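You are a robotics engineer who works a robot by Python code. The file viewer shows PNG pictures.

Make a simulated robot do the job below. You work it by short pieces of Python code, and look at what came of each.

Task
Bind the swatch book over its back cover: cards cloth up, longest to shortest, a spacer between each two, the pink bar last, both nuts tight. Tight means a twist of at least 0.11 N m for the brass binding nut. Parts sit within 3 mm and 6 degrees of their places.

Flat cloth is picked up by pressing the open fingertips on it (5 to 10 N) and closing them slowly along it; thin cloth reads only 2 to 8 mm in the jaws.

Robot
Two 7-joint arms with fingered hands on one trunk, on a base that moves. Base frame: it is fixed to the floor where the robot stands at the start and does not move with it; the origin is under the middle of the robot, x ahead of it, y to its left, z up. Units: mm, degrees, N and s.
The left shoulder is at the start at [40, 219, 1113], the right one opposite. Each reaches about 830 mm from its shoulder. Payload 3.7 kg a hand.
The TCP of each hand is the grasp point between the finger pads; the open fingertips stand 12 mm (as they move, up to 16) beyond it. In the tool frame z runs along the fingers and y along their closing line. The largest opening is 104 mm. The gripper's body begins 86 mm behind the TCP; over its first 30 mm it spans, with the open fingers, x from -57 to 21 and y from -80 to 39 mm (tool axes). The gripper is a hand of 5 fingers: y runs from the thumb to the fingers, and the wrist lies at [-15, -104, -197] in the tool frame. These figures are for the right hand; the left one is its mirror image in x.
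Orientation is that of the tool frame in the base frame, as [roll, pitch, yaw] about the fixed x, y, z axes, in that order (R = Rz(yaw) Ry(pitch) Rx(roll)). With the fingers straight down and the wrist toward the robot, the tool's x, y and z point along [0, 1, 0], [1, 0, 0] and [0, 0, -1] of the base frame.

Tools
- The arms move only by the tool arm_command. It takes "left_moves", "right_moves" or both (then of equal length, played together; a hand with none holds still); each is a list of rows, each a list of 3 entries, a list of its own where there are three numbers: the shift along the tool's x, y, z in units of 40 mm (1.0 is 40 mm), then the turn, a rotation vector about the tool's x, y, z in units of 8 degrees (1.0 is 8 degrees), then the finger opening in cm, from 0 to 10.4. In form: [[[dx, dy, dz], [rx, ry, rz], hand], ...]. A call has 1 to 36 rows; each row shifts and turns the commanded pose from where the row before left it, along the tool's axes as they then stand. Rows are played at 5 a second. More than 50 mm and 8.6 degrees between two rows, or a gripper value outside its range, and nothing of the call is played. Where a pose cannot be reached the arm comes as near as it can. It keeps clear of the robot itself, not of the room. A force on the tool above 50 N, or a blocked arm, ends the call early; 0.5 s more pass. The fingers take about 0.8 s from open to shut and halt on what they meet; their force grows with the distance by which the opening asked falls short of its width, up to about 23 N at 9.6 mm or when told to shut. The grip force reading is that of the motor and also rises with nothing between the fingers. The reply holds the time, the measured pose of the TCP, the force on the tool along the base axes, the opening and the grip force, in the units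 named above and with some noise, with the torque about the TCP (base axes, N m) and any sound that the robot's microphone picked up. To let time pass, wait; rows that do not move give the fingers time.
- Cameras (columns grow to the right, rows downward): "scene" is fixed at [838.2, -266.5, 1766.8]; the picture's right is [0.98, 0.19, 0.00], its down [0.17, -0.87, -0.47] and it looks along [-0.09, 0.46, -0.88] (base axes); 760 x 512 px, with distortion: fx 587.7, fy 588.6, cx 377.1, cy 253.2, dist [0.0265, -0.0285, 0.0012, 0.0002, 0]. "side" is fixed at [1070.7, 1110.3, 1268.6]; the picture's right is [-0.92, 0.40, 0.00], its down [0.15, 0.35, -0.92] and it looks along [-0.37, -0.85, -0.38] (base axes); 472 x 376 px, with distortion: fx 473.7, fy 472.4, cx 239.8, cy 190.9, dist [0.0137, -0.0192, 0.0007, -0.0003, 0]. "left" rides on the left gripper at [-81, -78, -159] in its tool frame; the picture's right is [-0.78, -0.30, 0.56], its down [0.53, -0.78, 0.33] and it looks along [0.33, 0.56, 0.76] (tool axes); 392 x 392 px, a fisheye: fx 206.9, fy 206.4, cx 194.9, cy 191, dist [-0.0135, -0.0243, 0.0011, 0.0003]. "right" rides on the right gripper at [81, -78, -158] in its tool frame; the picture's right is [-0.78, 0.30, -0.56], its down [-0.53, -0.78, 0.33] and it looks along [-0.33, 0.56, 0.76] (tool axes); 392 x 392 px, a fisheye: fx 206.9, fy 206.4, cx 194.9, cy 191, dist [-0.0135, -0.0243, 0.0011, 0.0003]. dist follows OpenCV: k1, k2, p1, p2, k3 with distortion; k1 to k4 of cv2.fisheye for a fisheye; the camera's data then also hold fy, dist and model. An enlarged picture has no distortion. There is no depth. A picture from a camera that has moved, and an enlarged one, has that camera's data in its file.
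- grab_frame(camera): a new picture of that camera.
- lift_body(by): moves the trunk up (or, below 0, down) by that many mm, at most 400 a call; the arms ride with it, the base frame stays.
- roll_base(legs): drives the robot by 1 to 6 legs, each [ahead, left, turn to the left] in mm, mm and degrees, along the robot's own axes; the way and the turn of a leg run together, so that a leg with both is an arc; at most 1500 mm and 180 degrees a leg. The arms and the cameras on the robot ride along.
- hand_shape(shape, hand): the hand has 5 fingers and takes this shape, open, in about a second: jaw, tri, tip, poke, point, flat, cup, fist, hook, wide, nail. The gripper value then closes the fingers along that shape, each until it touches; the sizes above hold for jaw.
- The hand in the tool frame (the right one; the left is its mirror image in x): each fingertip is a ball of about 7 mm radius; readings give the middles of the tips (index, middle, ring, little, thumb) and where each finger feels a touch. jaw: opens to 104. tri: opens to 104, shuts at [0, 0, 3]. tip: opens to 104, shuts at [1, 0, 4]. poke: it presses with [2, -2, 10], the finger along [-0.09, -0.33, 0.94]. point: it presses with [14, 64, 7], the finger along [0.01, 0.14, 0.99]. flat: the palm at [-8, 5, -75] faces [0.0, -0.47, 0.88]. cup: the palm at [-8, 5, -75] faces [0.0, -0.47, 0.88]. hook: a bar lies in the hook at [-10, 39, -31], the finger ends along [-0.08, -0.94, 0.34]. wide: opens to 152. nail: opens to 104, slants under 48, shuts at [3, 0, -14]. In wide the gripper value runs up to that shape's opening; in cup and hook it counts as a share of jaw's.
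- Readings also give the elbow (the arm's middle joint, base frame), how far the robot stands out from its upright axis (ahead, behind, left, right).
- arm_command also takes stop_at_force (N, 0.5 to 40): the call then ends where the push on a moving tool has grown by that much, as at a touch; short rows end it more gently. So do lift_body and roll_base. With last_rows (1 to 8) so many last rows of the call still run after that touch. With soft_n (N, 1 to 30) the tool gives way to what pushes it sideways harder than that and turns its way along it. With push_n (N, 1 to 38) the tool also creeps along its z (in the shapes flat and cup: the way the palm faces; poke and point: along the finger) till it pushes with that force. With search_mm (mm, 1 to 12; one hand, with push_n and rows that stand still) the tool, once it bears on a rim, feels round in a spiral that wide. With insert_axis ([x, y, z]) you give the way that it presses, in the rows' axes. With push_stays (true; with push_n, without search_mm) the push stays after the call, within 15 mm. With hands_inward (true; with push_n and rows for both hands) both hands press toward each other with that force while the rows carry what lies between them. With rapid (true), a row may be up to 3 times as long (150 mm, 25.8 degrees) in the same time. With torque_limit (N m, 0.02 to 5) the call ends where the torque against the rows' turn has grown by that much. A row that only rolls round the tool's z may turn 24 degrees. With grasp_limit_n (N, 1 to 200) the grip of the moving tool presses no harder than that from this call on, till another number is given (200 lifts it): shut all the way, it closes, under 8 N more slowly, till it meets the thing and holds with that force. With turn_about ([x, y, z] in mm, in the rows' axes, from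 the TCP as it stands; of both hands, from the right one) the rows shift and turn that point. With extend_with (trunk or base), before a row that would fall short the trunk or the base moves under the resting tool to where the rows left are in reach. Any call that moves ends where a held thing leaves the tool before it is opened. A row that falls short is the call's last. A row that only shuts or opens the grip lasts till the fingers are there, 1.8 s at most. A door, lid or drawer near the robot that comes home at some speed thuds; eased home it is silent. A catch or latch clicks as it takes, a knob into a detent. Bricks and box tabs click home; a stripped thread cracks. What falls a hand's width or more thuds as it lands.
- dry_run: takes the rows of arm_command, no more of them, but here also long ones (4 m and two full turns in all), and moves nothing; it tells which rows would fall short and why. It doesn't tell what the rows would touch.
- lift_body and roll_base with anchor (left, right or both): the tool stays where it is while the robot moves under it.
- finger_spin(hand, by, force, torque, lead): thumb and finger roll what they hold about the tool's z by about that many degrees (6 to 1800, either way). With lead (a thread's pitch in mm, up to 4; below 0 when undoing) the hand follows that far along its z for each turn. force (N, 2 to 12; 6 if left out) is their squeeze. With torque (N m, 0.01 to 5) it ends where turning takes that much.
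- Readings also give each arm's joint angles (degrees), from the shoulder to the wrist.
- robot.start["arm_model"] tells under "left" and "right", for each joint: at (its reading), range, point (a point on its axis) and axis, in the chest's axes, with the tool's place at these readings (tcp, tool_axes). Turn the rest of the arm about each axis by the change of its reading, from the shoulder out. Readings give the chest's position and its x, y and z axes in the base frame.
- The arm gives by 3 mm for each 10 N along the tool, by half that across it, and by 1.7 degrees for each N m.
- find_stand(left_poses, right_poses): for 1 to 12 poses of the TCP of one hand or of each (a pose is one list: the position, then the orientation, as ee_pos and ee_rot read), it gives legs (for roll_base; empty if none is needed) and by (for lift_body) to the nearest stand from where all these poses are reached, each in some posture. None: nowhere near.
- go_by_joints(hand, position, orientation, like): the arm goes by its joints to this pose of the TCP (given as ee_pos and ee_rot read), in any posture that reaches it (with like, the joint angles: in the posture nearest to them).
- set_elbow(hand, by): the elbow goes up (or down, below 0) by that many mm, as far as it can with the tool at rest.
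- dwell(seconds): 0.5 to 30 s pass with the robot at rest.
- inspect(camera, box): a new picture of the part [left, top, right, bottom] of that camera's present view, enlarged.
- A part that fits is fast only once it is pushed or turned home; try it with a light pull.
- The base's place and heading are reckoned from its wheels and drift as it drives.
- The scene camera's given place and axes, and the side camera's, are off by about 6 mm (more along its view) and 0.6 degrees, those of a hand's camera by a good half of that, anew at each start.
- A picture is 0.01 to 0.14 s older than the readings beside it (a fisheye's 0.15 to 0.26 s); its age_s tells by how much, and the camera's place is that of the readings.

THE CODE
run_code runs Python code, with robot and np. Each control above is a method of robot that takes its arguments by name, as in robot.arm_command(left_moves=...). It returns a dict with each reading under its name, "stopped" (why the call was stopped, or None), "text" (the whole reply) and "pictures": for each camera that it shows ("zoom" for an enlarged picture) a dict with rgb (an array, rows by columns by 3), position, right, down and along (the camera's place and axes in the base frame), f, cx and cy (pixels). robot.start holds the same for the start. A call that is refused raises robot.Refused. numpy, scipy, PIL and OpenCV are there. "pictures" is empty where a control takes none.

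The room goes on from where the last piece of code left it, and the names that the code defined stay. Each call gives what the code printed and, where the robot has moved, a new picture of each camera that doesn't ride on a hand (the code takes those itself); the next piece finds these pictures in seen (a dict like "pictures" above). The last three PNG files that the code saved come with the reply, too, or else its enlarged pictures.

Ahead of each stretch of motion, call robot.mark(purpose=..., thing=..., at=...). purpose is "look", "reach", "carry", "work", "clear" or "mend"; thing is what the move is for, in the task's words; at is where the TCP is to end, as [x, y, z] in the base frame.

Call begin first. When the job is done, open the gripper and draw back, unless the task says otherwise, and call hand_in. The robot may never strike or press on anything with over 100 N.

Request:
begin()

```text
The code runs in /workdir/runs/start0.
clock: 0.0
left_ee_pos: [473.3, 337.0, 1126.7]
left_ee_rot: [-179.9, 0.1, 90.0]
left_force: [0.1, 0.0, -0.5]
left_ft_torque: [0.04, 0.02, -0.02]
left_grip_width: 103.5
left_finger_force: 0.0
left_shape: jaw
left_fingertips: [[-5.8, 57.7, 2.8], [10.2, 58.9, 3.9], [28.4, 60.7, -0.3], [43.0, 56.9, -18.6], [0.4, -59.5, 2.0]]
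left_joint angles: [82.0, 56.6, -34.3, 102.8, 69.9, -109.4, 31.1]
left_elbow: [227.3, 478.8, 1103.8]
right_ee_pos: [415.7, -93.3, 1114.4]
right_ee_rot: [-179.9, 0.0, 90.0]
right_force: [0.0, -0.2, -0.7]
right_ft_torque: [0.0, 0.03, 0.0]
right_grip_width: 103.7
right_finger_force: 0.0
right_shape: jaw
right_fingertips: [[5.3, 57.8, 3.1], [-11.2, 58.4, 4.0], [-28.1, 58.6, 0.2], [-43.0, 56.5, -18.1], [0.0, -58.8, 1.9]]
right_joint angles: [140.5, 35.5, -106.4, 117.3, 96.0, -77.5, 79.6]
right_elbow: [218.2, -385.4, 1313.8]
trunk travel left (down, up): [-350.0, 121.0]
robot x, y, heading: [-1.4, 3.3, -0.2]
stands out: [550.0, 374.0, 557.0, 456.0]
chest position: [0.8, 0.3, 1111.6]
chest axes: [[1.0, 0.0, -0.0015], [0.0, 1.0, -0.0009], [0.0015, 0.0009, 1.0]]
at 0 s; pictures: scene, side
```

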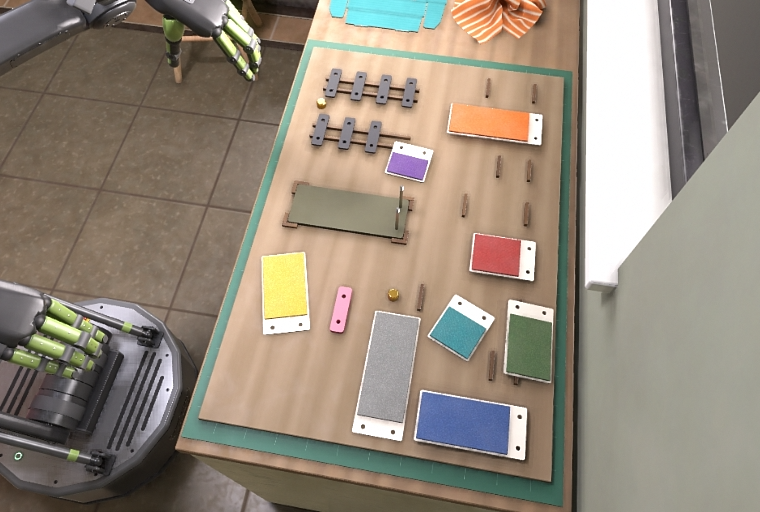

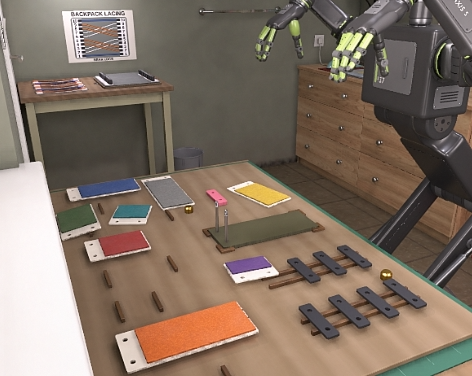

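```python
print(robot.start.keys())
for k,v in robot.start.items():
    if k not in ('pictures',): print(k, v)
for c,p in robot.start['pictures'].items():
    print(c, {k:(v if k!='rgb' else v.shape) for k,v in p.items()})
r=robot.inspect(camera='scene', box=[270,50,450,250])
print(r['text'])
print({k:(v if k!='rgb' else v.shape) for k,v in r['pictures']['zoom'].items()})
r=robot.inspect(camera='scene', box=[250,230,450,450])
r=robot.inspect(camera='scene', box=[400,220,580,470])
```

```text
dict_keys(['stopped', 'text', 'clock', 'left_ee_pos', 'left_ee_rot', 'left_force', 'left_ft_torque', 'left_grip_width', 'left_finger_force', 'left_shape', 'left_fingertips', 'left_joint angles', 'left_elbow', 'right_ee_pos', 'right_ee_rot', 'right_force', 'right_ft_torque', 'right_grip_width', 'right_finger_force', 'right_shape', 'right_fingertips', 'right_joint angles', 'right_elbow', 'trunk travel left (down, up)', 'robot x, y, heading', 'stands out', 'chest position', 'chest axes', 'pictures', 'arm_model'])
stopped None
text clock: 0.0
left_ee_pos: [473.3, 337.0, 1126.7]
left_ee_rot: [-179.9, 0.1, 90.0]
left_force: [0.1, 0.0, -0.5]
left_ft_torque: [0.04, 0.02, -0.02]
left_grip_width: 103.5
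left_finger_force: 0.0
left_shape: jaw
left_fingertips: [[-5.8, 57.7, 2.8], [10.2, 58.9, 3.9], [28.4, 60.7, -0.3], [43.0, 56.9, -18.6], [0.4, -59.5, 2.0]]
left_joint angles: [82.0, 56.6, -34.3, 102.8, 69.9, -109.4, 31.1]
left_elbow: [227.3, 478.8, 1103.8]
right_ee_pos: [415.7, -93.3, 1114.4]
right_ee_rot: [-179.9, 0.0, 90.0]
right_force: [0.0, -0.2, -0.7]
right_ft_torque: [0.0, 0.03, 0.0]
right_grip_width: 103.7
right_finger_force: 0.0
right_shape: jaw
right_fingertips: [[5.3, 57.8, 3.1], [-11.2, 58.4, 4.0], [-28.1, 58.6, 0.2], [-43.0, 56.5, -18.1], [0.0, -58.8, 1.9]]
right_joint angles: [140.5, 35.5, -106.4, 117.3, 96.0, -77.5, 79.6]
right_elbow: [218.2, -385.4, 1313.8]
trunk travel left (down, up): [-350.0, 121.0]
robot x, y, heading: [-1.4, 3.3, -0.2]
stands out: [550.0, 374.0, 557.0, 456.0]
chest position: [0.8, 0.3, 1111.6]
chest axes: [[1.0, 0.0, -0.0015], [0.0, 1.0, -0.0009], [0.0015, 0.0009, 1.0]]
clock 0.0
left_ee_pos [473.3, 337.0, 1126.7]
left_ee_rot [-179.9, 0.1, 90.0]
left_force [0.1, 0.0, -0.5]
left_ft_torque [0.04, 0.02, -0.02]
left_grip_width 103.5
left_finger_force 0.0
left_shape jaw
left_fingertips [[-5.8, 57.7, 2.8], [10.2, 58.9, 3.9], [28.4, 60.7, -0.3], [43.0, 56.9, -18.6], [0.4, -59.5, 2.0]]
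left_joint angles [82.0, 56.6, -34.3, 102.8, 69.9, -109.4, 31.1]
left_elbow [227.3, 478.8, 1103.8]
right_ee_pos [415.7, -93.3, 1114.4]
right_ee_rot [-179.9, 0.0, 90.0]
right_force [0.0, -0.2, -0.7]
right_ft_torque [0.0, 0.03, 0.0]
right_grip_width 103.7
right_finger_force 0.0
right_shape jaw
right_fingertips [[5.3, 57.8, 3.1], [-11.2, 58.4, 4.0], [-28.1, 58.6, 0.2], [-43.0, 56.5, -18.1], [0.0, -58.8, 1.9]]
right_joint angles [140.5, 35.5, -106.4, 117.3, 96.0, -77.5, 79.6]
right_elbow [218.2, -385.4, 1313.8]
trunk travel left (down, up) [-350.0, 121.0]
robot x, y, heading [-1.4, 3.3, -0.2]
stands out [550.0, 374.0, 557.0, 456.0]
chest position [0.8, 0.3, 1111.6]
chest axes [[1.0, 0.0, -0.0015], [0.0, 1.0, -0.0009], [0.0015, 0.0009, 1.0]]
arm_model {'left': {'at': [82.01, 56.6, -34.26, 102.81, 69.94, -109.39, 31.12], 'range': [[-66.0, 170.0], [-23.0, 147.0], [-147.0, 147.0], [2.0, 144.0], [-164.0, 164.0], [-115.0, 115.0], [-172.0, 172.0]], 'point': [[38.3, 149.6, 0.8], [38.3, 218.1, 0.9], [90.2, 297.6, -6.3], [222.9, 476.7, -7.8], [277.7, 445.9, 64.5], [366.1, 348.8, 214.1], [399.2, 348.8, 170.2]], 'axis': [[0.0, -1.0, -0.0009], [0.1375, -0.0009, 0.9905], [-0.5452, -0.835, 0.0749], [0.606, -0.4543, -0.653], [-0.444, 0.4879, -0.7515], [-0.4121, -0.8559, -0.3123], [-0.6032, -0.0006, 0.7976]], 'slides': [False, False, False, False, False, False, False], 'tcp': [470.8, 333.9, 17.0], 'tool_axes': [[-0.0002, 1.0, 0.0006], [1.0, 0.0002, 0.0017], [0.0017, 0.0006, -1.0]]}, 'right': {'at': [140.49, 35.48, -106.45, 117.3, 95.97, -77.5, 79.6], 'range': [[-66.0, 170.0], [-23.0, 147.0], [-147.0, 147.0], [2.0, 144.0], [-164.0, 164.0], [-115.0, 115.0], [-172.0, 172.0]], 'point': [[38.3, -151.7, 0.5], [38.3, -220.2, 0.4], [87.6, -275.5, 60.2], [213.8, -388.9, 204.8], [253.7, -302.1, 212.2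], [307.7, -110.9, 199.2], [340.9, -110.8, 155.3]], 'axis': [[0.0, -1.0, -0.0009], [0.7725, 0.0006, -0.6351], [0.5171, -0.5811, 0.6285], [-0.6365, 0.2299, 0.7363], [0.2714, 0.9602, -0.0652], [0.7843, -0.1814, 0.5933], [0.6034, 0.0008, -0.7974]], 'slides': [False, False, False, False, False, False, False], 'tcp': [412.6, -95.7, 2.2], 'tool_axes': [[0.0002, 1.0, 0.0011], [1.0, -0.0003, 0.002], [0.002, 0.0011, -1.0]]}}
scene {'position': array([ 838.2, -266.5, 1766.8]), 'right': array([0.9817, 0.1906, 0.    ]), 'down': array([ 0.1684, -0.867 , -0.469 ]), 'along': array([-0.0894,  0.4604, -0.8832]), 'f': 587.7, 'cx': 377.1, 'cy': 253.2, 'fy': 588.6, 'dist': array([ 0.0265, -0.0285,  0.0012,  0.0002,  0.    ]), 'model': 'radial', 'age_s': 0.089, 'rgb': (512, 760, 3)}
right {'position': array([ 336.8,  -11.9, 1271.3]), 'right': array([ 0.2961, -0.7753,  0.5579]), 'down': array([-0.7768, -0.5354, -0.3316]), 'along': array([ 0.5557, -0.3352, -0.7608]), 'f': 206.9, 'cx': 194.9, 'cy': 191.0, 'fy': 206.4, 'dist': array([-0.0135, -0.0243,  0.0011,  0.0003]), 'model': 'fisheye', 'age_s': 0.217, 'rgb': (392, 392, 3)}
left {'position': array([ 396.6,  253.7, 1284.2]), 'right': array([-0.2964, -0.7778, -0.5542]), 'down': array([-0.7775,  0.5335, -0.333 ]), 'along': array([ 0.5548,  0.3322, -0.7629]), 'f': 206.9, 'cx': 194.9, 'cy': 191.0, 'fy': 206.4, 'dist': array([-0.0135, -0.0243,  0.0011,  0.0003]), 'model': 'fisheye', 'age_s': 0.208, 'rgb': (392, 392, 3)}
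side {'position': array([1070.7, 1110.3, 1268.6]), 'right': array([-0.9167,  0.3995,  0.    ]), 'down': array([ 0.1526,  0.3503, -0.9241]), 'along': array([-0.3692, -0.8472, -0.3821]), 'f': 473.7, 'cx': 239.8, 'cy': 190.9, 'fy': 472.4, 'dist': array([ 0.0137, -0.0192,  0.0007, -0.0003,  0.    ]), 'model': 'radial', 'age_s': 0.109, 'rgb': (376, 472, 3)}
2.56 times; it has an f, cx and cy of its own
{'position': array([ 838.2, -266.5, 1766.8]), 'right': array([0.9817, 0.1906, 0.    ]), 'down': array([ 0.1684, -0.867 , -0.469 ]), 'along': array([-0.0894,  0.4604, -0.8832]), 'f': 1506.0, 'cx': 423.6, 'cy': 519.1, 'age_s': 0.089, 'rgb': (511, 760, 3)}
at 0 s; pictures: 002_zoom.png, 003_zoom.png, 004_zoom.png
```

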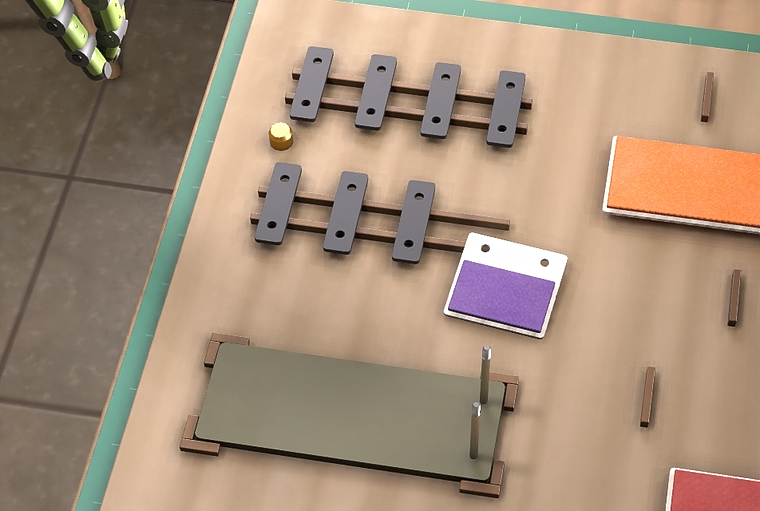

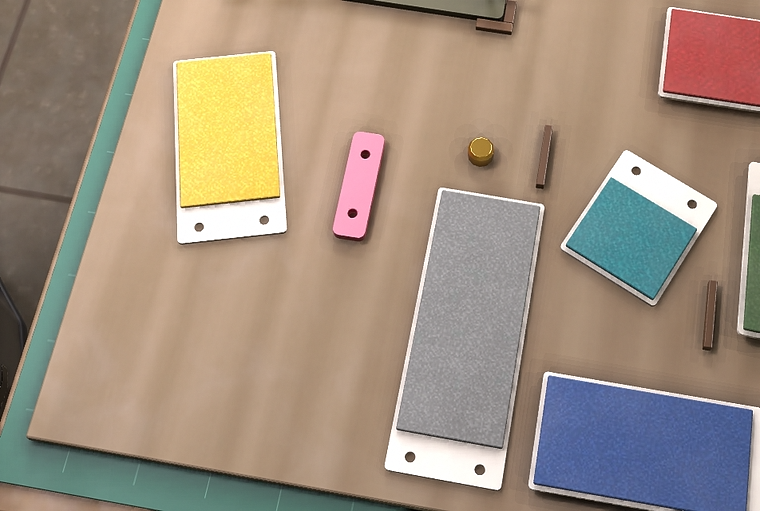

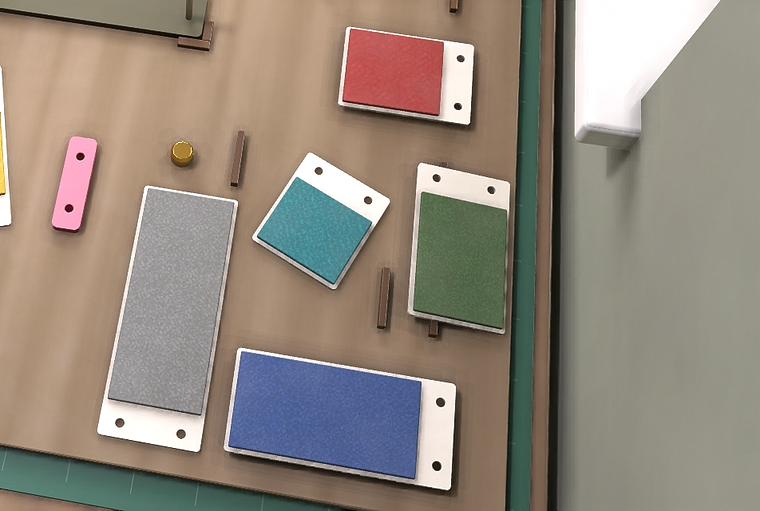

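```python
r=robot.inspect(camera='side', box=[40,160,200,280])
r=robot.inspect(camera='side', box=[170,165,340,290])
r=robot.inspect(camera='side', box=[260,230,440,360])
```

```text
at 0 s; pictures: 005_zoom.png, 006_zoom.png, 007_zoom.png
```

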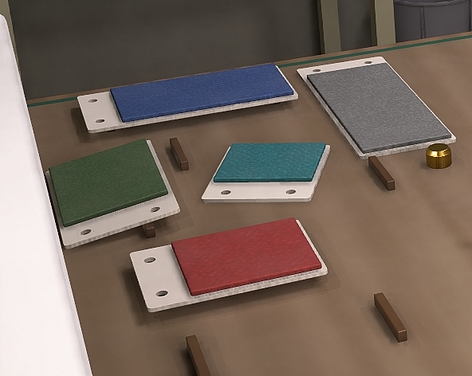

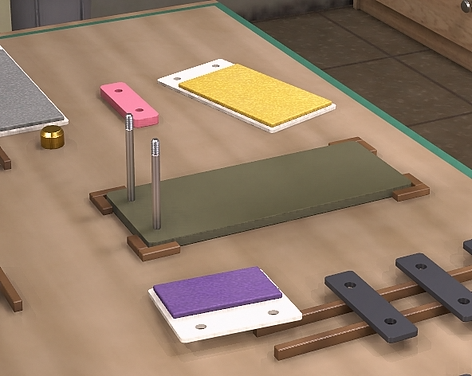

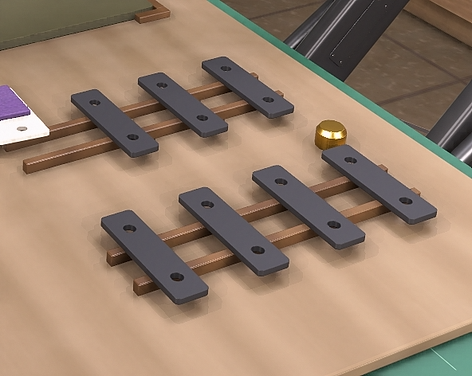

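```python
import pickle, cv2, os
from PIL import Image
Z={}
def zoom(name,cam,box):
    r=robot.inspect(camera=cam, box=list(box))
    Z[name]=r['pictures']['zoom']
    Image.fromarray(Z[name]['rgb']).save(f'/workdir/runs/start0/z_{name}.png')
    return Z[name]
def zc(name,cam,cx,cy,w=None):
    W,H={'scene':(760,512),'side':(472,376),'left':(392,392),'right':(392,392)}[cam]
    w=w or W/6; h=w*H/W
    return zoom(name,cam,[int(round(cx-w/2)),int(round(cy-h/2)),int(round(cx+w/2)),int(round(cy+h/2))])
zc('s_posts','scene',385,212)
zc('d_posts','side',225,222)
zc('d_purple','side',252,268)
print(os.getcwd(), os.listdir('.'))
```

```text
/workdir/runs/start0 ['now.json', '.link', 'z_d_posts.png', '.new', 'z_s_posts.png', '.mark', '.shown', 'printed.txt', 'z_d_purple.png', 'pics']
at 0 s; pictures: z_s_posts.png, z_d_posts.png, z_d_purple.png
```

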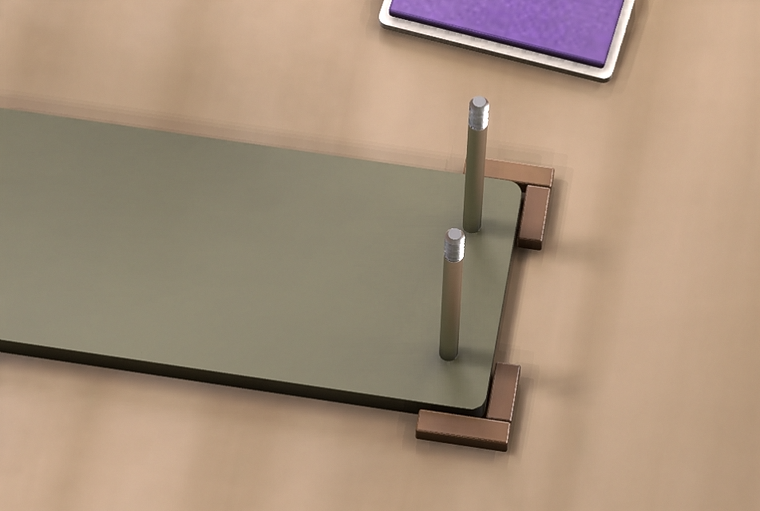

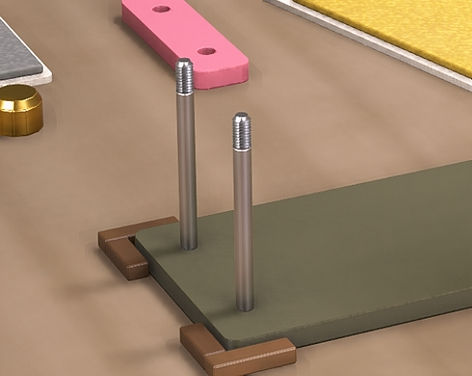

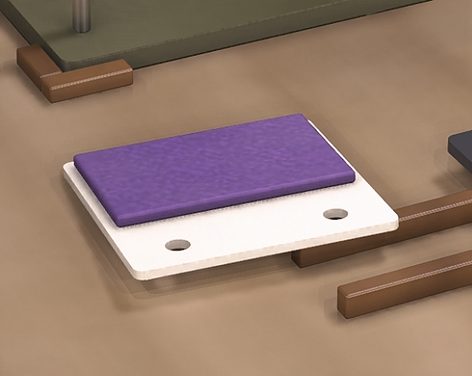

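```python
zc('s_purple','scene',400,155)
zc('s_sp1','scene',368,92)
zc('s_sp2','scene',355,130)
```

```text
at 0 s; pictures: z_s_purple.png, z_s_sp1.png, z_s_sp2.png
```

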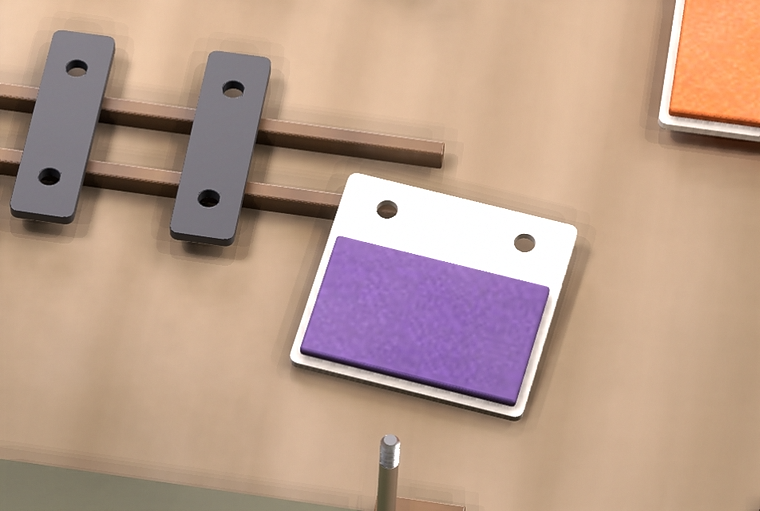

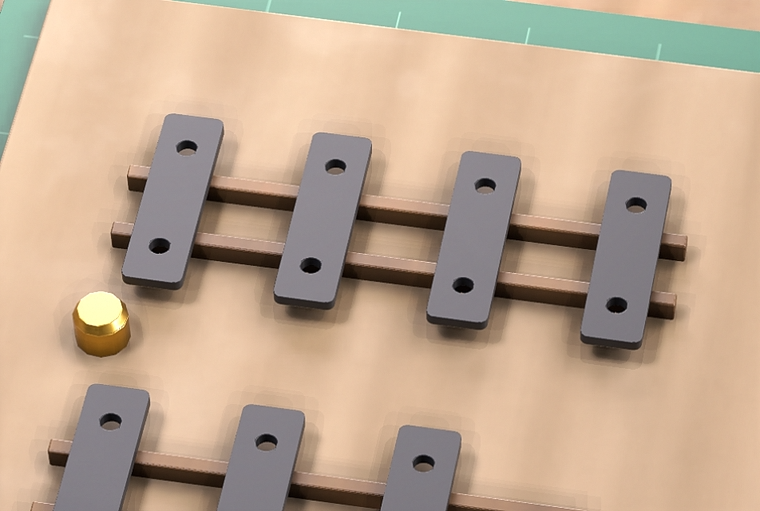

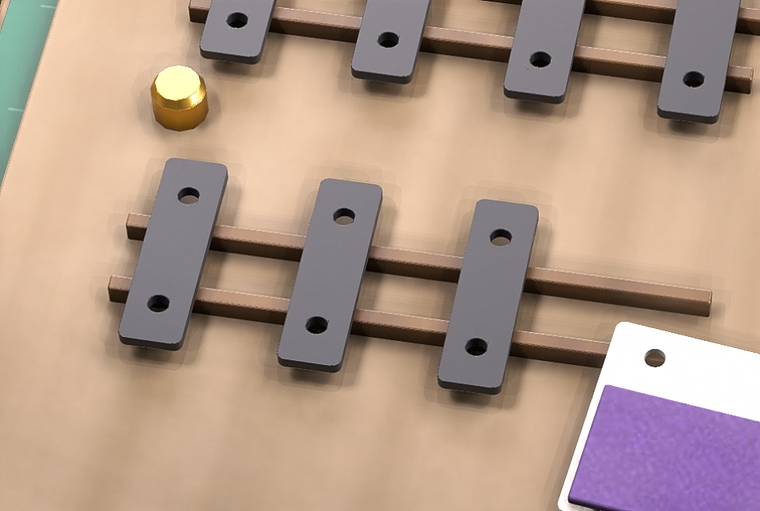

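```python
zc('s_orange','scene',496,122)
zc('s_red','scene',503,255)
zc('s_teal','scene',455,325)
```

```text
at 0 s; pictures: z_s_orange.png, z_s_red.png, z_s_teal.png
```

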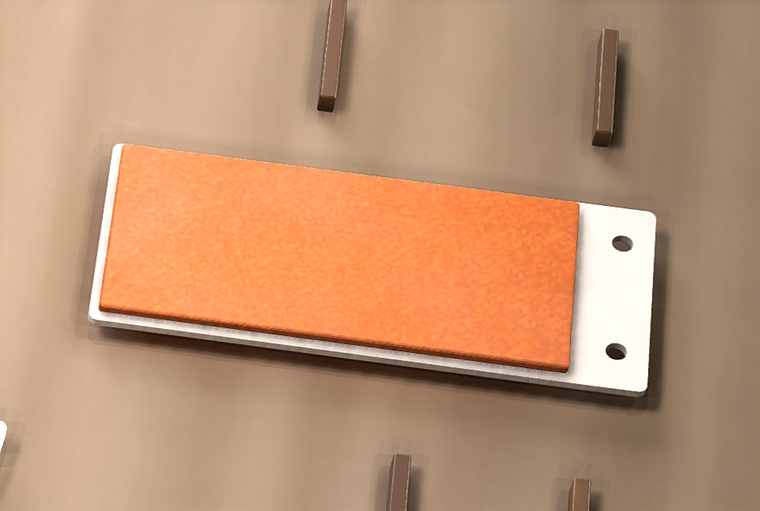

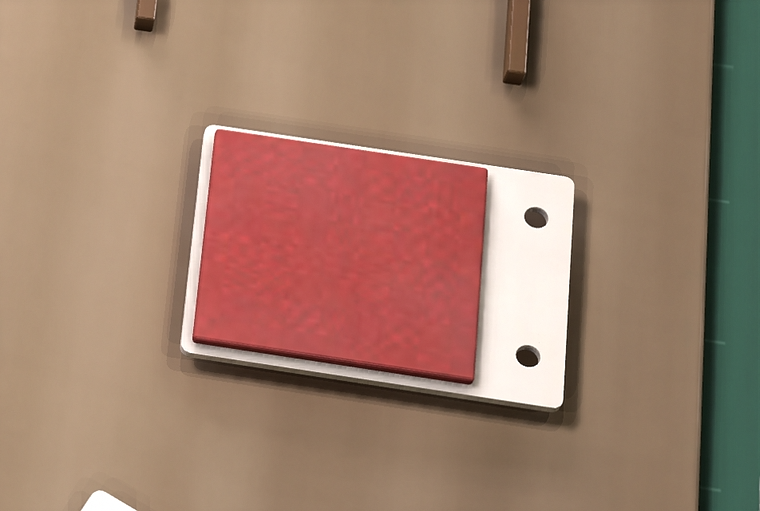

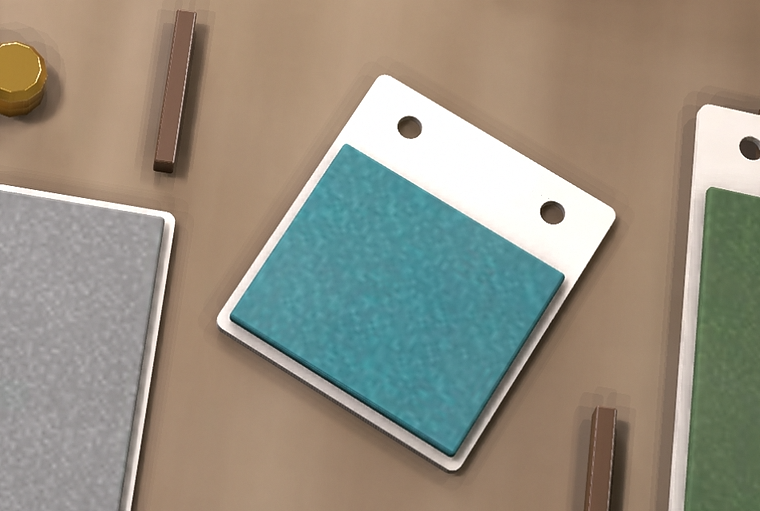

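```python
zc('s_green','scene',520,343,w=150)
zc('s_blue','scene',472,424)
zc('s_grey','scene',388,376,w=210)
```

```text
at 0 s; pictures: z_s_green.png, z_s_blue.png, z_s_grey.png
```

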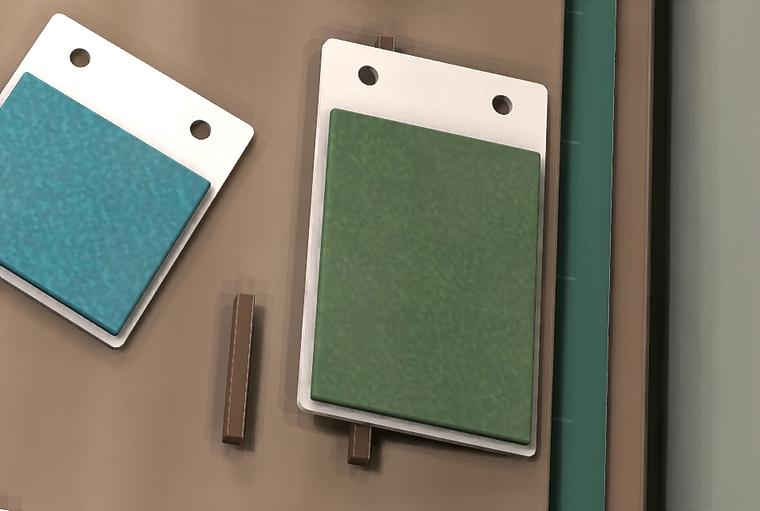

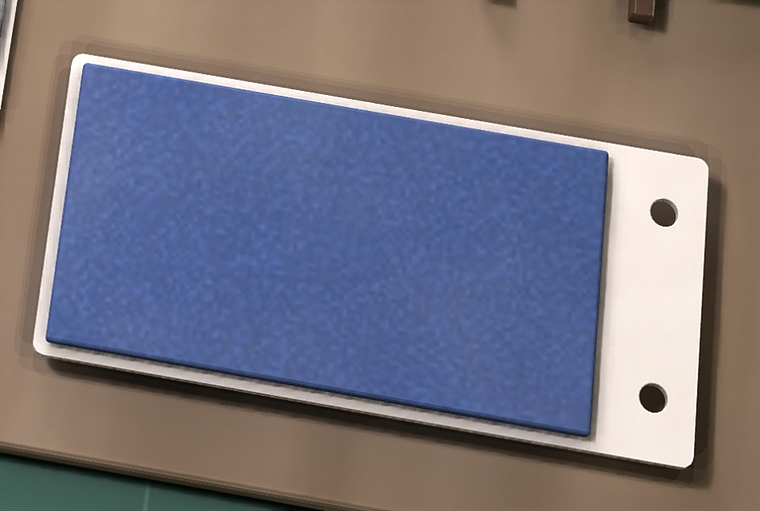

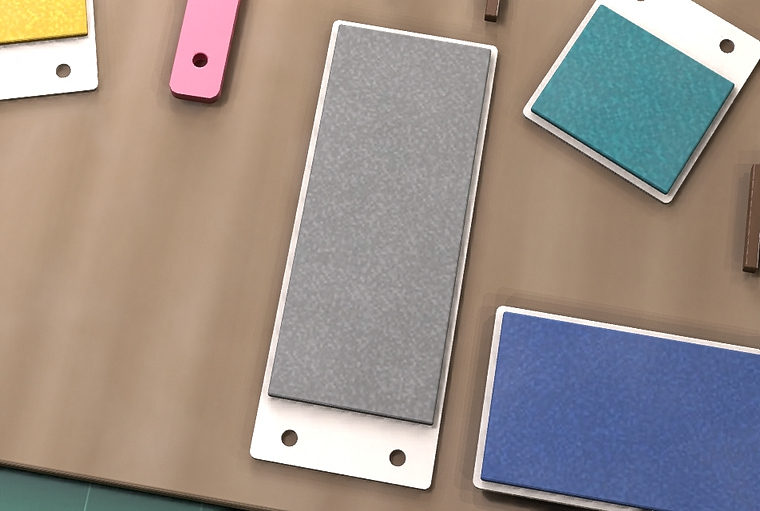

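```python
zc('s_yellow','scene',290,293,w=140)
zc('s_pink','scene',370,305)
zc('s_cover','scene',330,208)
```

```text
at 0 s; pictures: z_s_yellow.png, z_s_pink.png, z_s_cover.png
```

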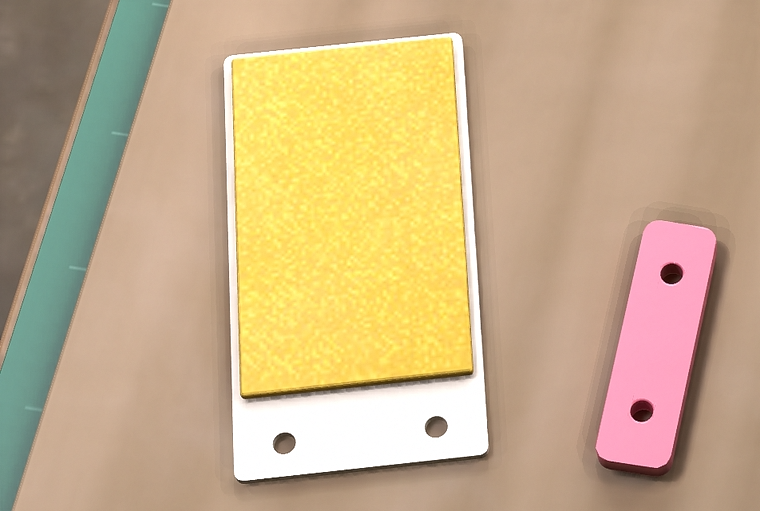

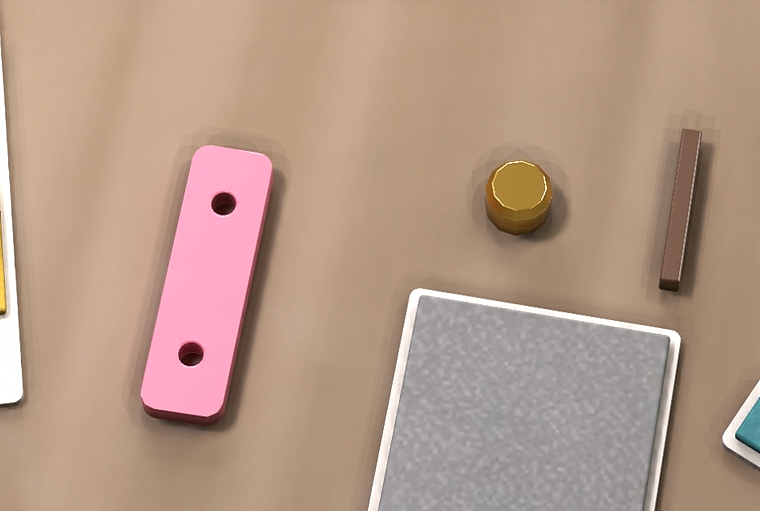

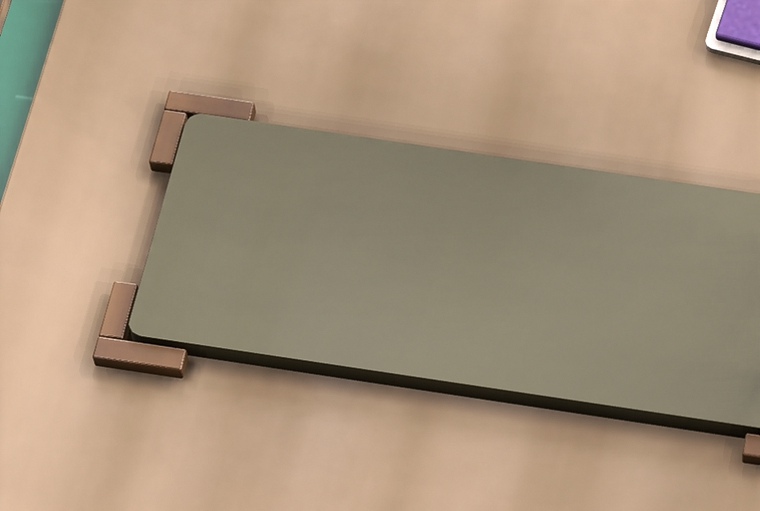

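```python
zc('d_green','side',85,220)
zc('d_teal','side',130,215)
zc('d_red','side',118,247)
```

```text
at 0 s; pictures: z_d_green.png, z_d_teal.png, z_d_red.png
```

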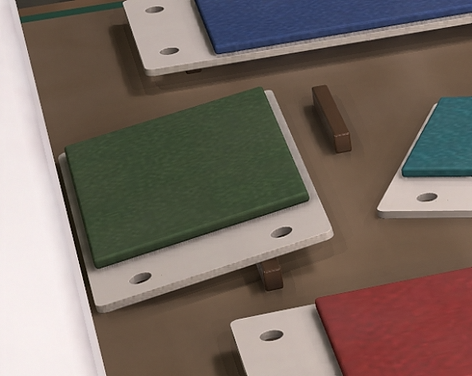

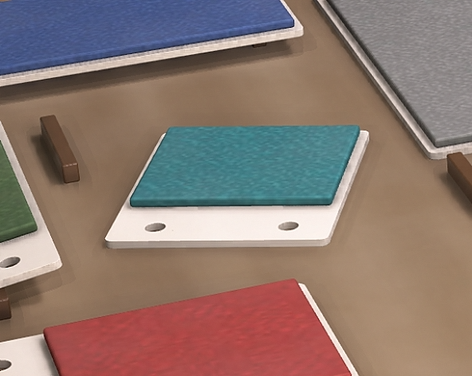

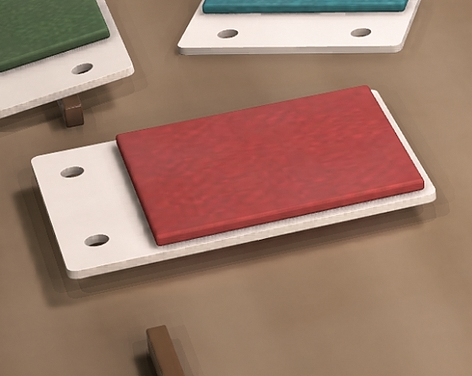

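```python
zc('d_blue','side',103,192)
zc('d_grey','side',172,195)
zc('d_yellow','side',250,195,w=100)
```

```text
at 0 s; pictures: z_d_blue.png, z_d_grey.png, z_d_yellow.png
```

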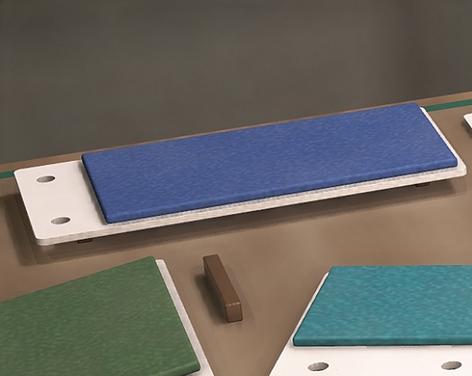

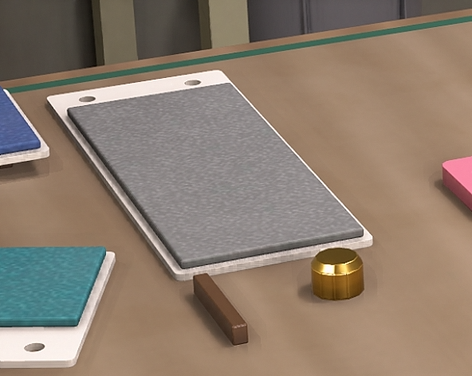

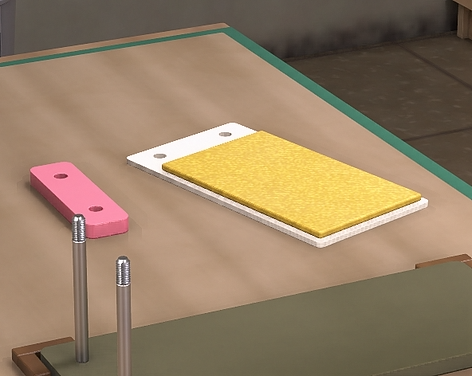

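```python
zc('d_orange','side',187,335,w=156)
zc('d_sp2','side',330,265,w=100)
zc('d_sp1','side',362,305,w=140)
```

```text
Traceback (most recent call last):
  File "code10", line 2, in <module>
    zc('d_orange','side',187,335,w=156)
    ~~^^^^^^^^^^^^^^^^^^^^^^^^^^^^^^^^^
  File "code3", line 13, in zc
    return zoom(name,cam,[int(round(cx-w/2)),int(round(cy-h/2)),int(round(cx+w/2)),int(round(cy+h/2))])
  File "code3", line 6, in zoom
    r=robot.inspect(camera=cam, box=list(box))
Refused: 397 is not a number from 0 to 376
at 0 s; pictures: none, as the robot has not moved
```

```python
zc('d_orange','side',187,320,w=156-16)
zc('d_sp2','side',330,265,w=100)
zc('d_sp1','side',362,305,w=140)
def ray(p,uv):
    u,v=uv
    x=(u-p['cx'])/p['f']; y=(v-p['cy'])/p.get('fy',p['f'])
    if 'dist' in p and p.get('dist') is not None:
        K=np.eye(3); pt=np.array([[[x,y]]],float)
        if p.get('model')=='fisheye': x,y=cv2.fisheye.undistortPoints(pt,K,np.array(p['dist'],float))[0,0]
        else: x,y=cv2.undistortPoints(pt,K,np.array(p['dist'],float))[0,0]
    d=p['along']+x*p['right']+y*p['down']
    return np.array(p['position'],float), d/np.linalg.norm(d)
def tri(*obs):
    A=np.zeros((3,3));b=np.zeros(3);rs=[]
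    for p,uv in obs:
        o,d=ray(p,uv); M=np.eye(3)-np.outer(d,d); A+=M;b+=M@o;rs.append((o,d))
    X=np.linalg.solve(A,b)
    return X,[np.linalg.norm(np.cross(X-o,d)) for o,d in rs]
def onz(p,uv,z):
    o,d=ray(p,uv); return o+d*(z-o[2])/d[2]
np.set_printoptions(precision=1,suppress=True,linewidth=160)
pairs={
'postL_top':(('s_posts',(479,101)),('d_posts',(241,115))),
'postR_top':(('s_posts',(455,233)),('d_posts',(184,60))),
'postL_base':(('s_posts',(472,227)),('d_posts',(245,307))),
'postR_base':(('s_posts',(448,354)),('d_posts',(189,246))),
'purple_h1':(('s_purple',(387,209)),('d_purple',(336,213))),
'purple_h2':(('s_purple',(525,242)),('d_purple',(178,244))),
'red_h1':(('s_red',(536,217)),('d_red',(97,240))),
'red_h2':(('s_red',(528,355)),('d_red',(72,172))),
'teal_h1':(('s_teal',(410,127)),('d_teal',(288,226))),
'teal_h2':(('s_teal',(553,212)),('d_teal',(155,227))),
'green_h1':(('s_green',(368,75)),('d_green',(282,231))),
'green_h2':(('s_green',(502,104)),('d_green',(140,277))),
'blue_h1':(('s_blue',(664,212)),('d_blue',(60,220))),
'blue_h2':(('s_blue',(653,397)),('d_blue',(46,178))),
'grey_h1':(('s_grey',(290,437)),('d_grey',(193,82))),
'grey_h2':(('s_grey',(398,457)),('d_grey',(87,98))),
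'yel_h1':(('s_yellow',(284,442)),('d_yellow',(225,134))),
'yel_h2':(('s_yellow',(436,426)),('d_yellow',(160,156))),
'pink_h1':(('s_pink',(224,203)),('d_posts',(206,51))),
'pink_h2':(('s_pink',(191,353)),('d_posts',(161,9))),
'nut1':(('s_pink',(519,185)),('d_grey',(337,257))),
}
T={}
for k,(a,b) in pairs.items():
    X,e=tri((Z[a[0]],a[1]),(Z[b[0]],b[1])); T[k]=X; print(k,X,np.array(e))
```

```text
postL_top [764.8 337.3 884.7] [1.6 1.6]
postR_top [765.9 289.3 884.8] [1.6 1.6]
postL_base [764.7 336.7 814.9] [2.2 2.2]
postR_base [765.6 288.6 814.8] [2. 2.]
purple_h1 [741.6 475.7 818.5] [2.3 2.3]
purple_h2 [789.7 471.2 817.8] [2.3 2.3]
red_h1 [1011.9  291.4  817.1] [2.2 2.2]
red_h2 [1013.   243.4  816.9] [2. 2.]
teal_h1 [902.  162.8 809.1] [1.9 1.9]
teal_h2 [946.4 144.  809. ] [2. 2.]
green_h1 [999.9 170.9 818.6] [2.1 2.1]
green_h2 [1047.8  172.1  811.4] [2. 2.]
blue_h1 [1018.9  -16.2  816.4] [1.7 1.7]
blue_h2 [1019.8  -64.5  816.5] [1.8 1.8]
grey_h1 [777.2 -77.  809.3] [1.6 1.6]
grey_h2 [825.5 -76.5 809.3] [1.6 1.6]
yel_h1 [590.2  56.2 810.3] [1.4 1.4]
yel_h2 [636.   70.8 809.9] [1.5 1.5]
pink_h1 [699.  134.9 814.9] [1.6 1.6]
pink_h2 [699.9  86.8 814.7] [1.5 1.5]
nut1 [783.9 154.9 820.2] [1.8 1.8]
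at 0 s; pictures: z_d_orange.png, z_d_sp2.png, z_d_sp1.png
```

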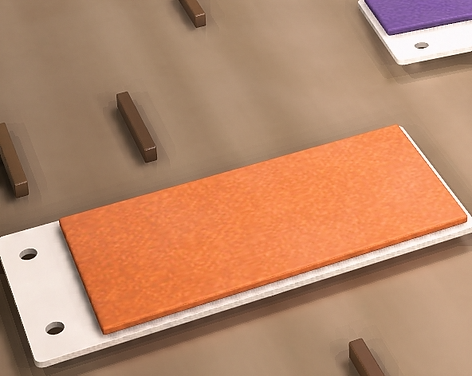

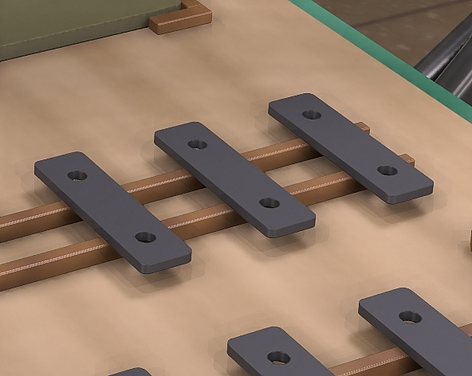

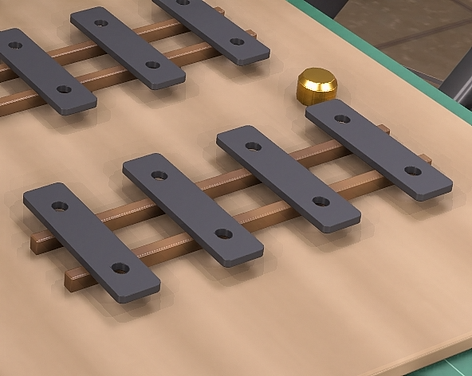

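```python
pairs2={
'or_h1':(('s_orange',(622,243)),('d_orange',(55,328))),
'or_h2':(('s_orange',(616,351)),('d_orange',(28,254))),
'A1_h1':(('s_sp1',(186,147)),('d_sp1',(413,170))),
'A1_h2':(('s_sp1',(159,245)),('d_sp1',(342,118))),
'A2_h1':(('s_sp1',(336,166)),('d_sp1',(321,201))),
'A2_h2':(('s_sp1',(311,265)),('d_sp1',(253,146))),
'A3_h1':(('s_sp1',(485,185)),('d_sp1',(223,234))),
'A3_h2':(('s_sp1',(463,285)),('d_sp1',(159,175))),
'A4_h1':(('s_sp1',(636,204)),('d_sp1',(120,268))),
'A4_h2':(('s_sp1',(617,304)),('d_sp1',(59,206))),
'B1_h1':(('s_sp2',(189,195)),('d_sp2',(387,170))),
'B1_h2':(('s_sp2',(158,303)),('d_sp2',(312,115))),
'B2_h1':(('s_sp2',(344,216)),('d_sp2',(270,202))),
'B2_h2':(('s_sp2',(317,324)),('d_sp2',(197,144))),
'B3_h1':(('s_sp2',(501,237)),('d_sp2',(145,237))),
'B3_h2':(('s_sp2',(476,346)),('d_sp2',(77,175))),
'nut2':(('s_sp1',(100,309)),('d_sp1',(317,75))),
'cloth_red1':(('s_red',(487,169)),('d_red',(159,238))),
'cloth_red2':(('s_red',(474,377)),('d_red',(117,135))),
'cloth_red3':(('s_red',(216,130)),('d_red',(423,180))),
'cloth_teal1':(('s_teal',(346,144)),('d_teal',(333,199))),
'cloth_teal2':(('s_teal',(564,276)),('d_teal',(131,199))),
'stick_end_top':(('s_pink',(692,130)),('d_grey',(240,326))),
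'rail_end_top':(('s_sp2',(710,296)),('d_purple',(341,290))),
}
for k,(a,b) in pairs2.items():
    X,e=tri((Z[a[0]],a[1]),(Z[b[0]],b[1])); T[k]=X; print(k,X,np.array(e))
def show(name,z,pts):
    P=np.array([onz(Z[name],p,z) for p in pts]); print(name,z); print(P[:,:2].round(1).tolist(), [round(float(np.linalg.norm(P[i]-P[(i+1)%len(P)])),1) for i in range(len(P))]); return P
show('s_grey',809.3,[(334,19),(499,45),(431,489),(249,459)])
show('s_orange',817,[(112,142),(657,211),(647,393),(87,320)])
show('s_blue',816.5,[(72,52),(710,158),(693,468),(31,353)])
show('s_yellow',810,[(223,55),(463,31),(490,455),(234,482)])
show('s_green',815,[(322,37),(548,84),(536,457),(297,409)])
show('s_red',817,[(204,123),(576,176),(563,408),(179,352)])
show('s_teal',809,[(383,71),(619,212),(457,474),(215,323)])
show('s_purple',815,[(349,171),(579,225),(522,418),(288,361)])
show('s_pink',814.8,[(196,143),(275,153),(222,419),(138,407)])
show('s_sp2',819,[(167,156),(230,163),(181,346),(117,339)])
show('s_cover',814.8,[(186,112),(127,333)])
show('s_posts',814.8,[(524,182),(484,410)])
show('s_pink',813,[(486,205),(552,205)])
show('s_posts',850,[(466,170),(485,170)])
show('s_red',817,[(524,217),(548,217)])
show('s_sp2',819,[(178,195),(200,195)])
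show('s_pink',814.8,[(211,203),(236,203)])
P0=robot.start['pictures']['scene']
for uv in [(199,418),(551,481),(564,78),(316,46),(178,452),(577,512),(586,282),(617,290)]:
    print(uv,onz(P0,uv,807))
```

```text
or_h1 [1005.   598.7  817.6] [2.4 2.4]
or_h2 [1006.2  550.4  817.6] [2.3 2.3]
A1_h1 [567.4 644.  820.7] [2.5 2.5]
A1_h2 [568.5 595.8 820.6] [2.4 2.4]
A2_h1 [622.8 645.5 820.4] [2.6 2.6]
A2_h2 [623.8 597.1 820.2] [2.4 2.4]
A3_h1 [677.9 646.7 820. ] [2.2 2.2]
A3_h2 [678.8 598.3 820. ] [2.4 2.4]
A4_h1 [733.  647.9 819.9] [2.3 2.3]
A4_h2 [734.2 599.7 819.9] [2.2 2.2]
B1_h1 [570.5 513.7 820.3] [2.3 2.3]
B1_h2 [571.2 465.6 819.8] [2.2 2.2]
B2_h1 [625.3 514.9 820.1] [2.4 2.4]
B2_h2 [626.6 466.8 820. ] [2.1 2.1]
B3_h1 [680.7 516.2 819.8] [2.2 2.2]
B3_h2 [681.6 468.  819.8] [2.1 2.1]
nut2 [555.5 560.9 822.3] [2.3 2.3]
cloth_red1 [994.9 303.6 820.3] [2.4 2.4]
cloth_red2 [996.8 230.9 820.8] [2.2 2.2]
cloth_red3 [911.5 301.4 820.8] [1.9 1.9]
cloth_teal1 [883.4 152.7 811.8] [2.4 2.4]
cloth_teal2 [951.2 123.5 812.2] [2. 2.]
stick_end_top [831.1 185.3 813.8] [1.9 1.9]
rail_end_top [755.7 507.6 815.5] [2. 2.]
s_grey 809.3
[[759.7, 121.1], [840.3, 123.0], [843.6, -87.4], [763.0, -90.1]] [80.6, 210.5, 80.6, 211.2]
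s_orange 817
[[826.7, 610.8], [1018.7, 615.8], [1020.2, 534.5], [828.9, 529.5]] [192.1, 81.3, 191.4, 81.4]
s_blue 816.5
[[858.8, -3.9], [1031.7, 0.4], [1033.2, -80.4], [860.7, -84.6]] [172.9, 80.8, 172.5, 80.7]
s_yellow 810
[[533.4, 185.9], [610.8, 210.3], [656.8, 64.0], [579.7, 39.8]] [81.1, 153.4, 80.8, 153.2]
s_green 815
[[985.6, 183.8], [1064.3, 180.9], [1067.4, 47.7], [989.3, 48.8]] [78.7, 133.3, 78.1, 135.0]
s_red 817
[[909.7, 305.1], [1025.2, 308.2], [1026.7, 227.4], [911.5, 224.1]] [115.6, 80.8, 115.3, 81.0]
s_teal 809
[[893.6, 179.0], [967.3, 147.4], [930.2, 59.6], [856.4, 91.0]] [80.2, 95.3, 80.2, 95.6]
s_purple 815
[[727.8, 490.9], [808.6, 483.0], [801.8, 400.9], [722.0, 408.8]] [81.2, 82.4, 80.2, 82.3]
s_pink 814.8
[[688.1, 151.9], [711.9, 153.2], [714.6, 68.2], [690.1, 67.2]] [23.9, 85.0, 24.5, 84.7]
s_sp2 819
[[560.7, 528.7], [583.1, 529.8], [585.1, 448.3], [563.0, 447.1]] [22.4, 81.5, 22.1, 81.7]
s_cover 814.8
[[559.6, 350.7], [562.7, 264.9]] [85.8, 85.8]
s_posts 814.8
[[780.4, 356.1], [782.1, 270.1]] [86.0, 86.0]
s_pink 813
[[776.8, 149.3], [796.0, 153.1]] [19.6, 19.6]
s_posts 850
[[764.0, 334.0], [769.8, 335.2]] [5.9, 5.9]
s_red 817
[[1010.4, 290.6], [1017.7, 292.0]] [7.4, 7.4]
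s_sp2 819
[[568.6, 512.3], [576.1, 513.8]] [7.7, 7.7]
s_pink 814.8
[[696.7, 133.6], [704.0, 135.1]] [7.4, 7.4]
(199, 418) [ 517.5 -113.8  807. ]
(551, 481) [1076.6 -101.3  807. ]
(564, 78) [1059.7  737.5  807. ]
(316, 46) [503.6 729.3 807. ]
(178, 452) [ 502.7 -169.6  807. ]
(577, 512) [1116.8 -137.3  807. ]
(586, 282) [1120.6  248.1  807. ]
(617, 290) [1175.   242.8  807. ]
at 0 s; pictures: none, as the robot has not moved
```

```python
def grab(cam,save=None,scale=2):
    r=robot.grab_frame(camera=cam); p=r['pictures'][cam]
    if save:
        im=Image.fromarray(p['rgb']); im=im.resize((im.width*scale,im.height*scale),Image.LANCZOS); im.save(save+'.png')
    return p
pl=grab('left','hl'); pr=grab('right','hr')
zoom('s_base','scene',[0,260,380,512])
```

```text
at 0 s; pictures: hl.png, hr.png, z_s_base.png
```

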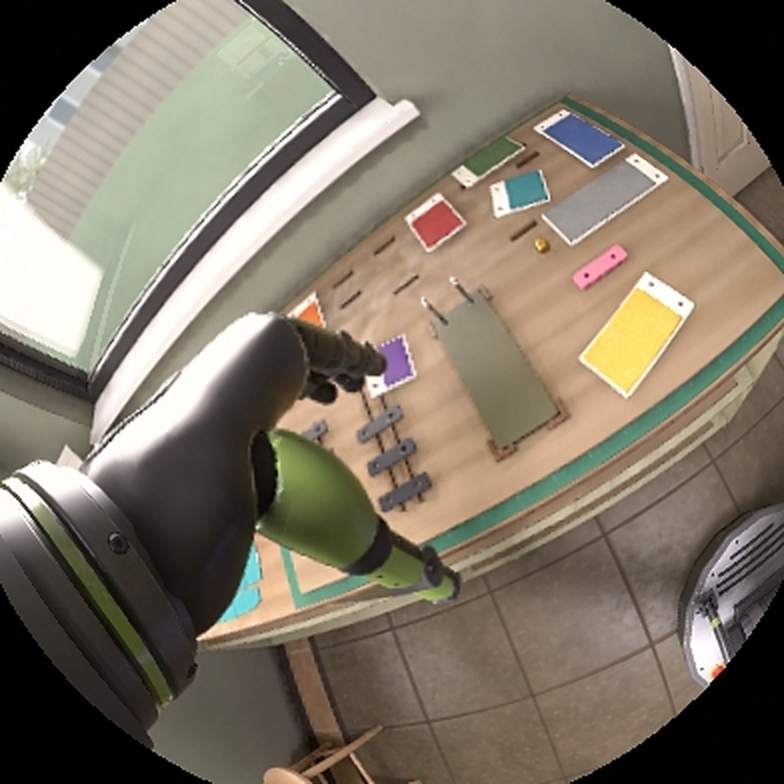

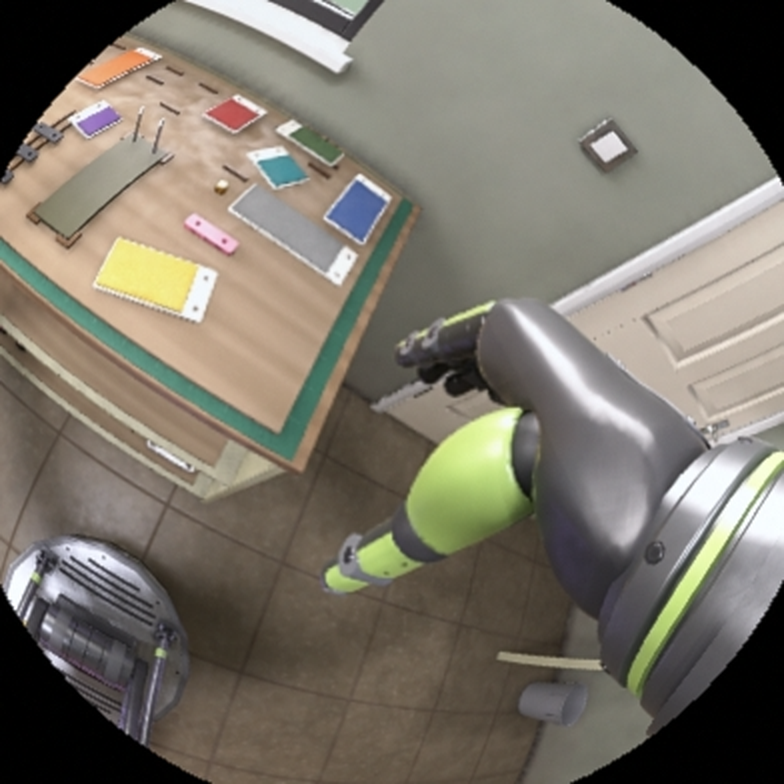

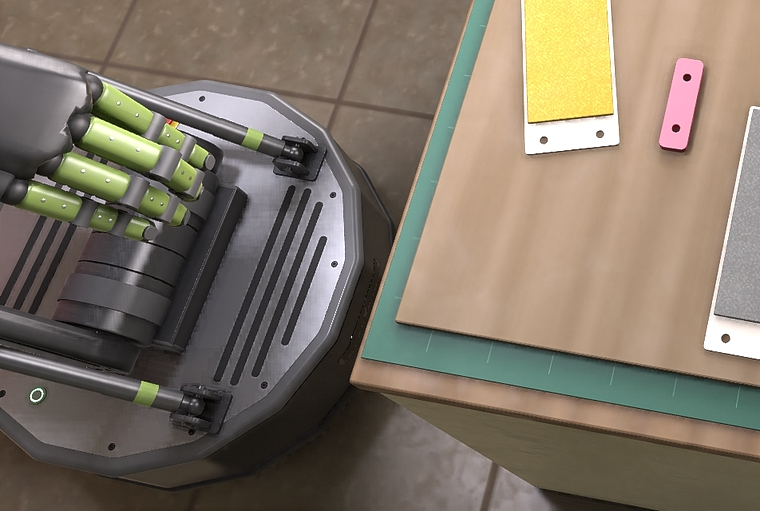

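```python
zc('s_lh','scene',225,43)
zc('d_lh','side',352,55,w=100)
zc('d_rh','side',280,35,w=80)
```

```text
at 0 s; pictures: z_s_lh.png, z_d_lh.png, z_d_rh.png
```

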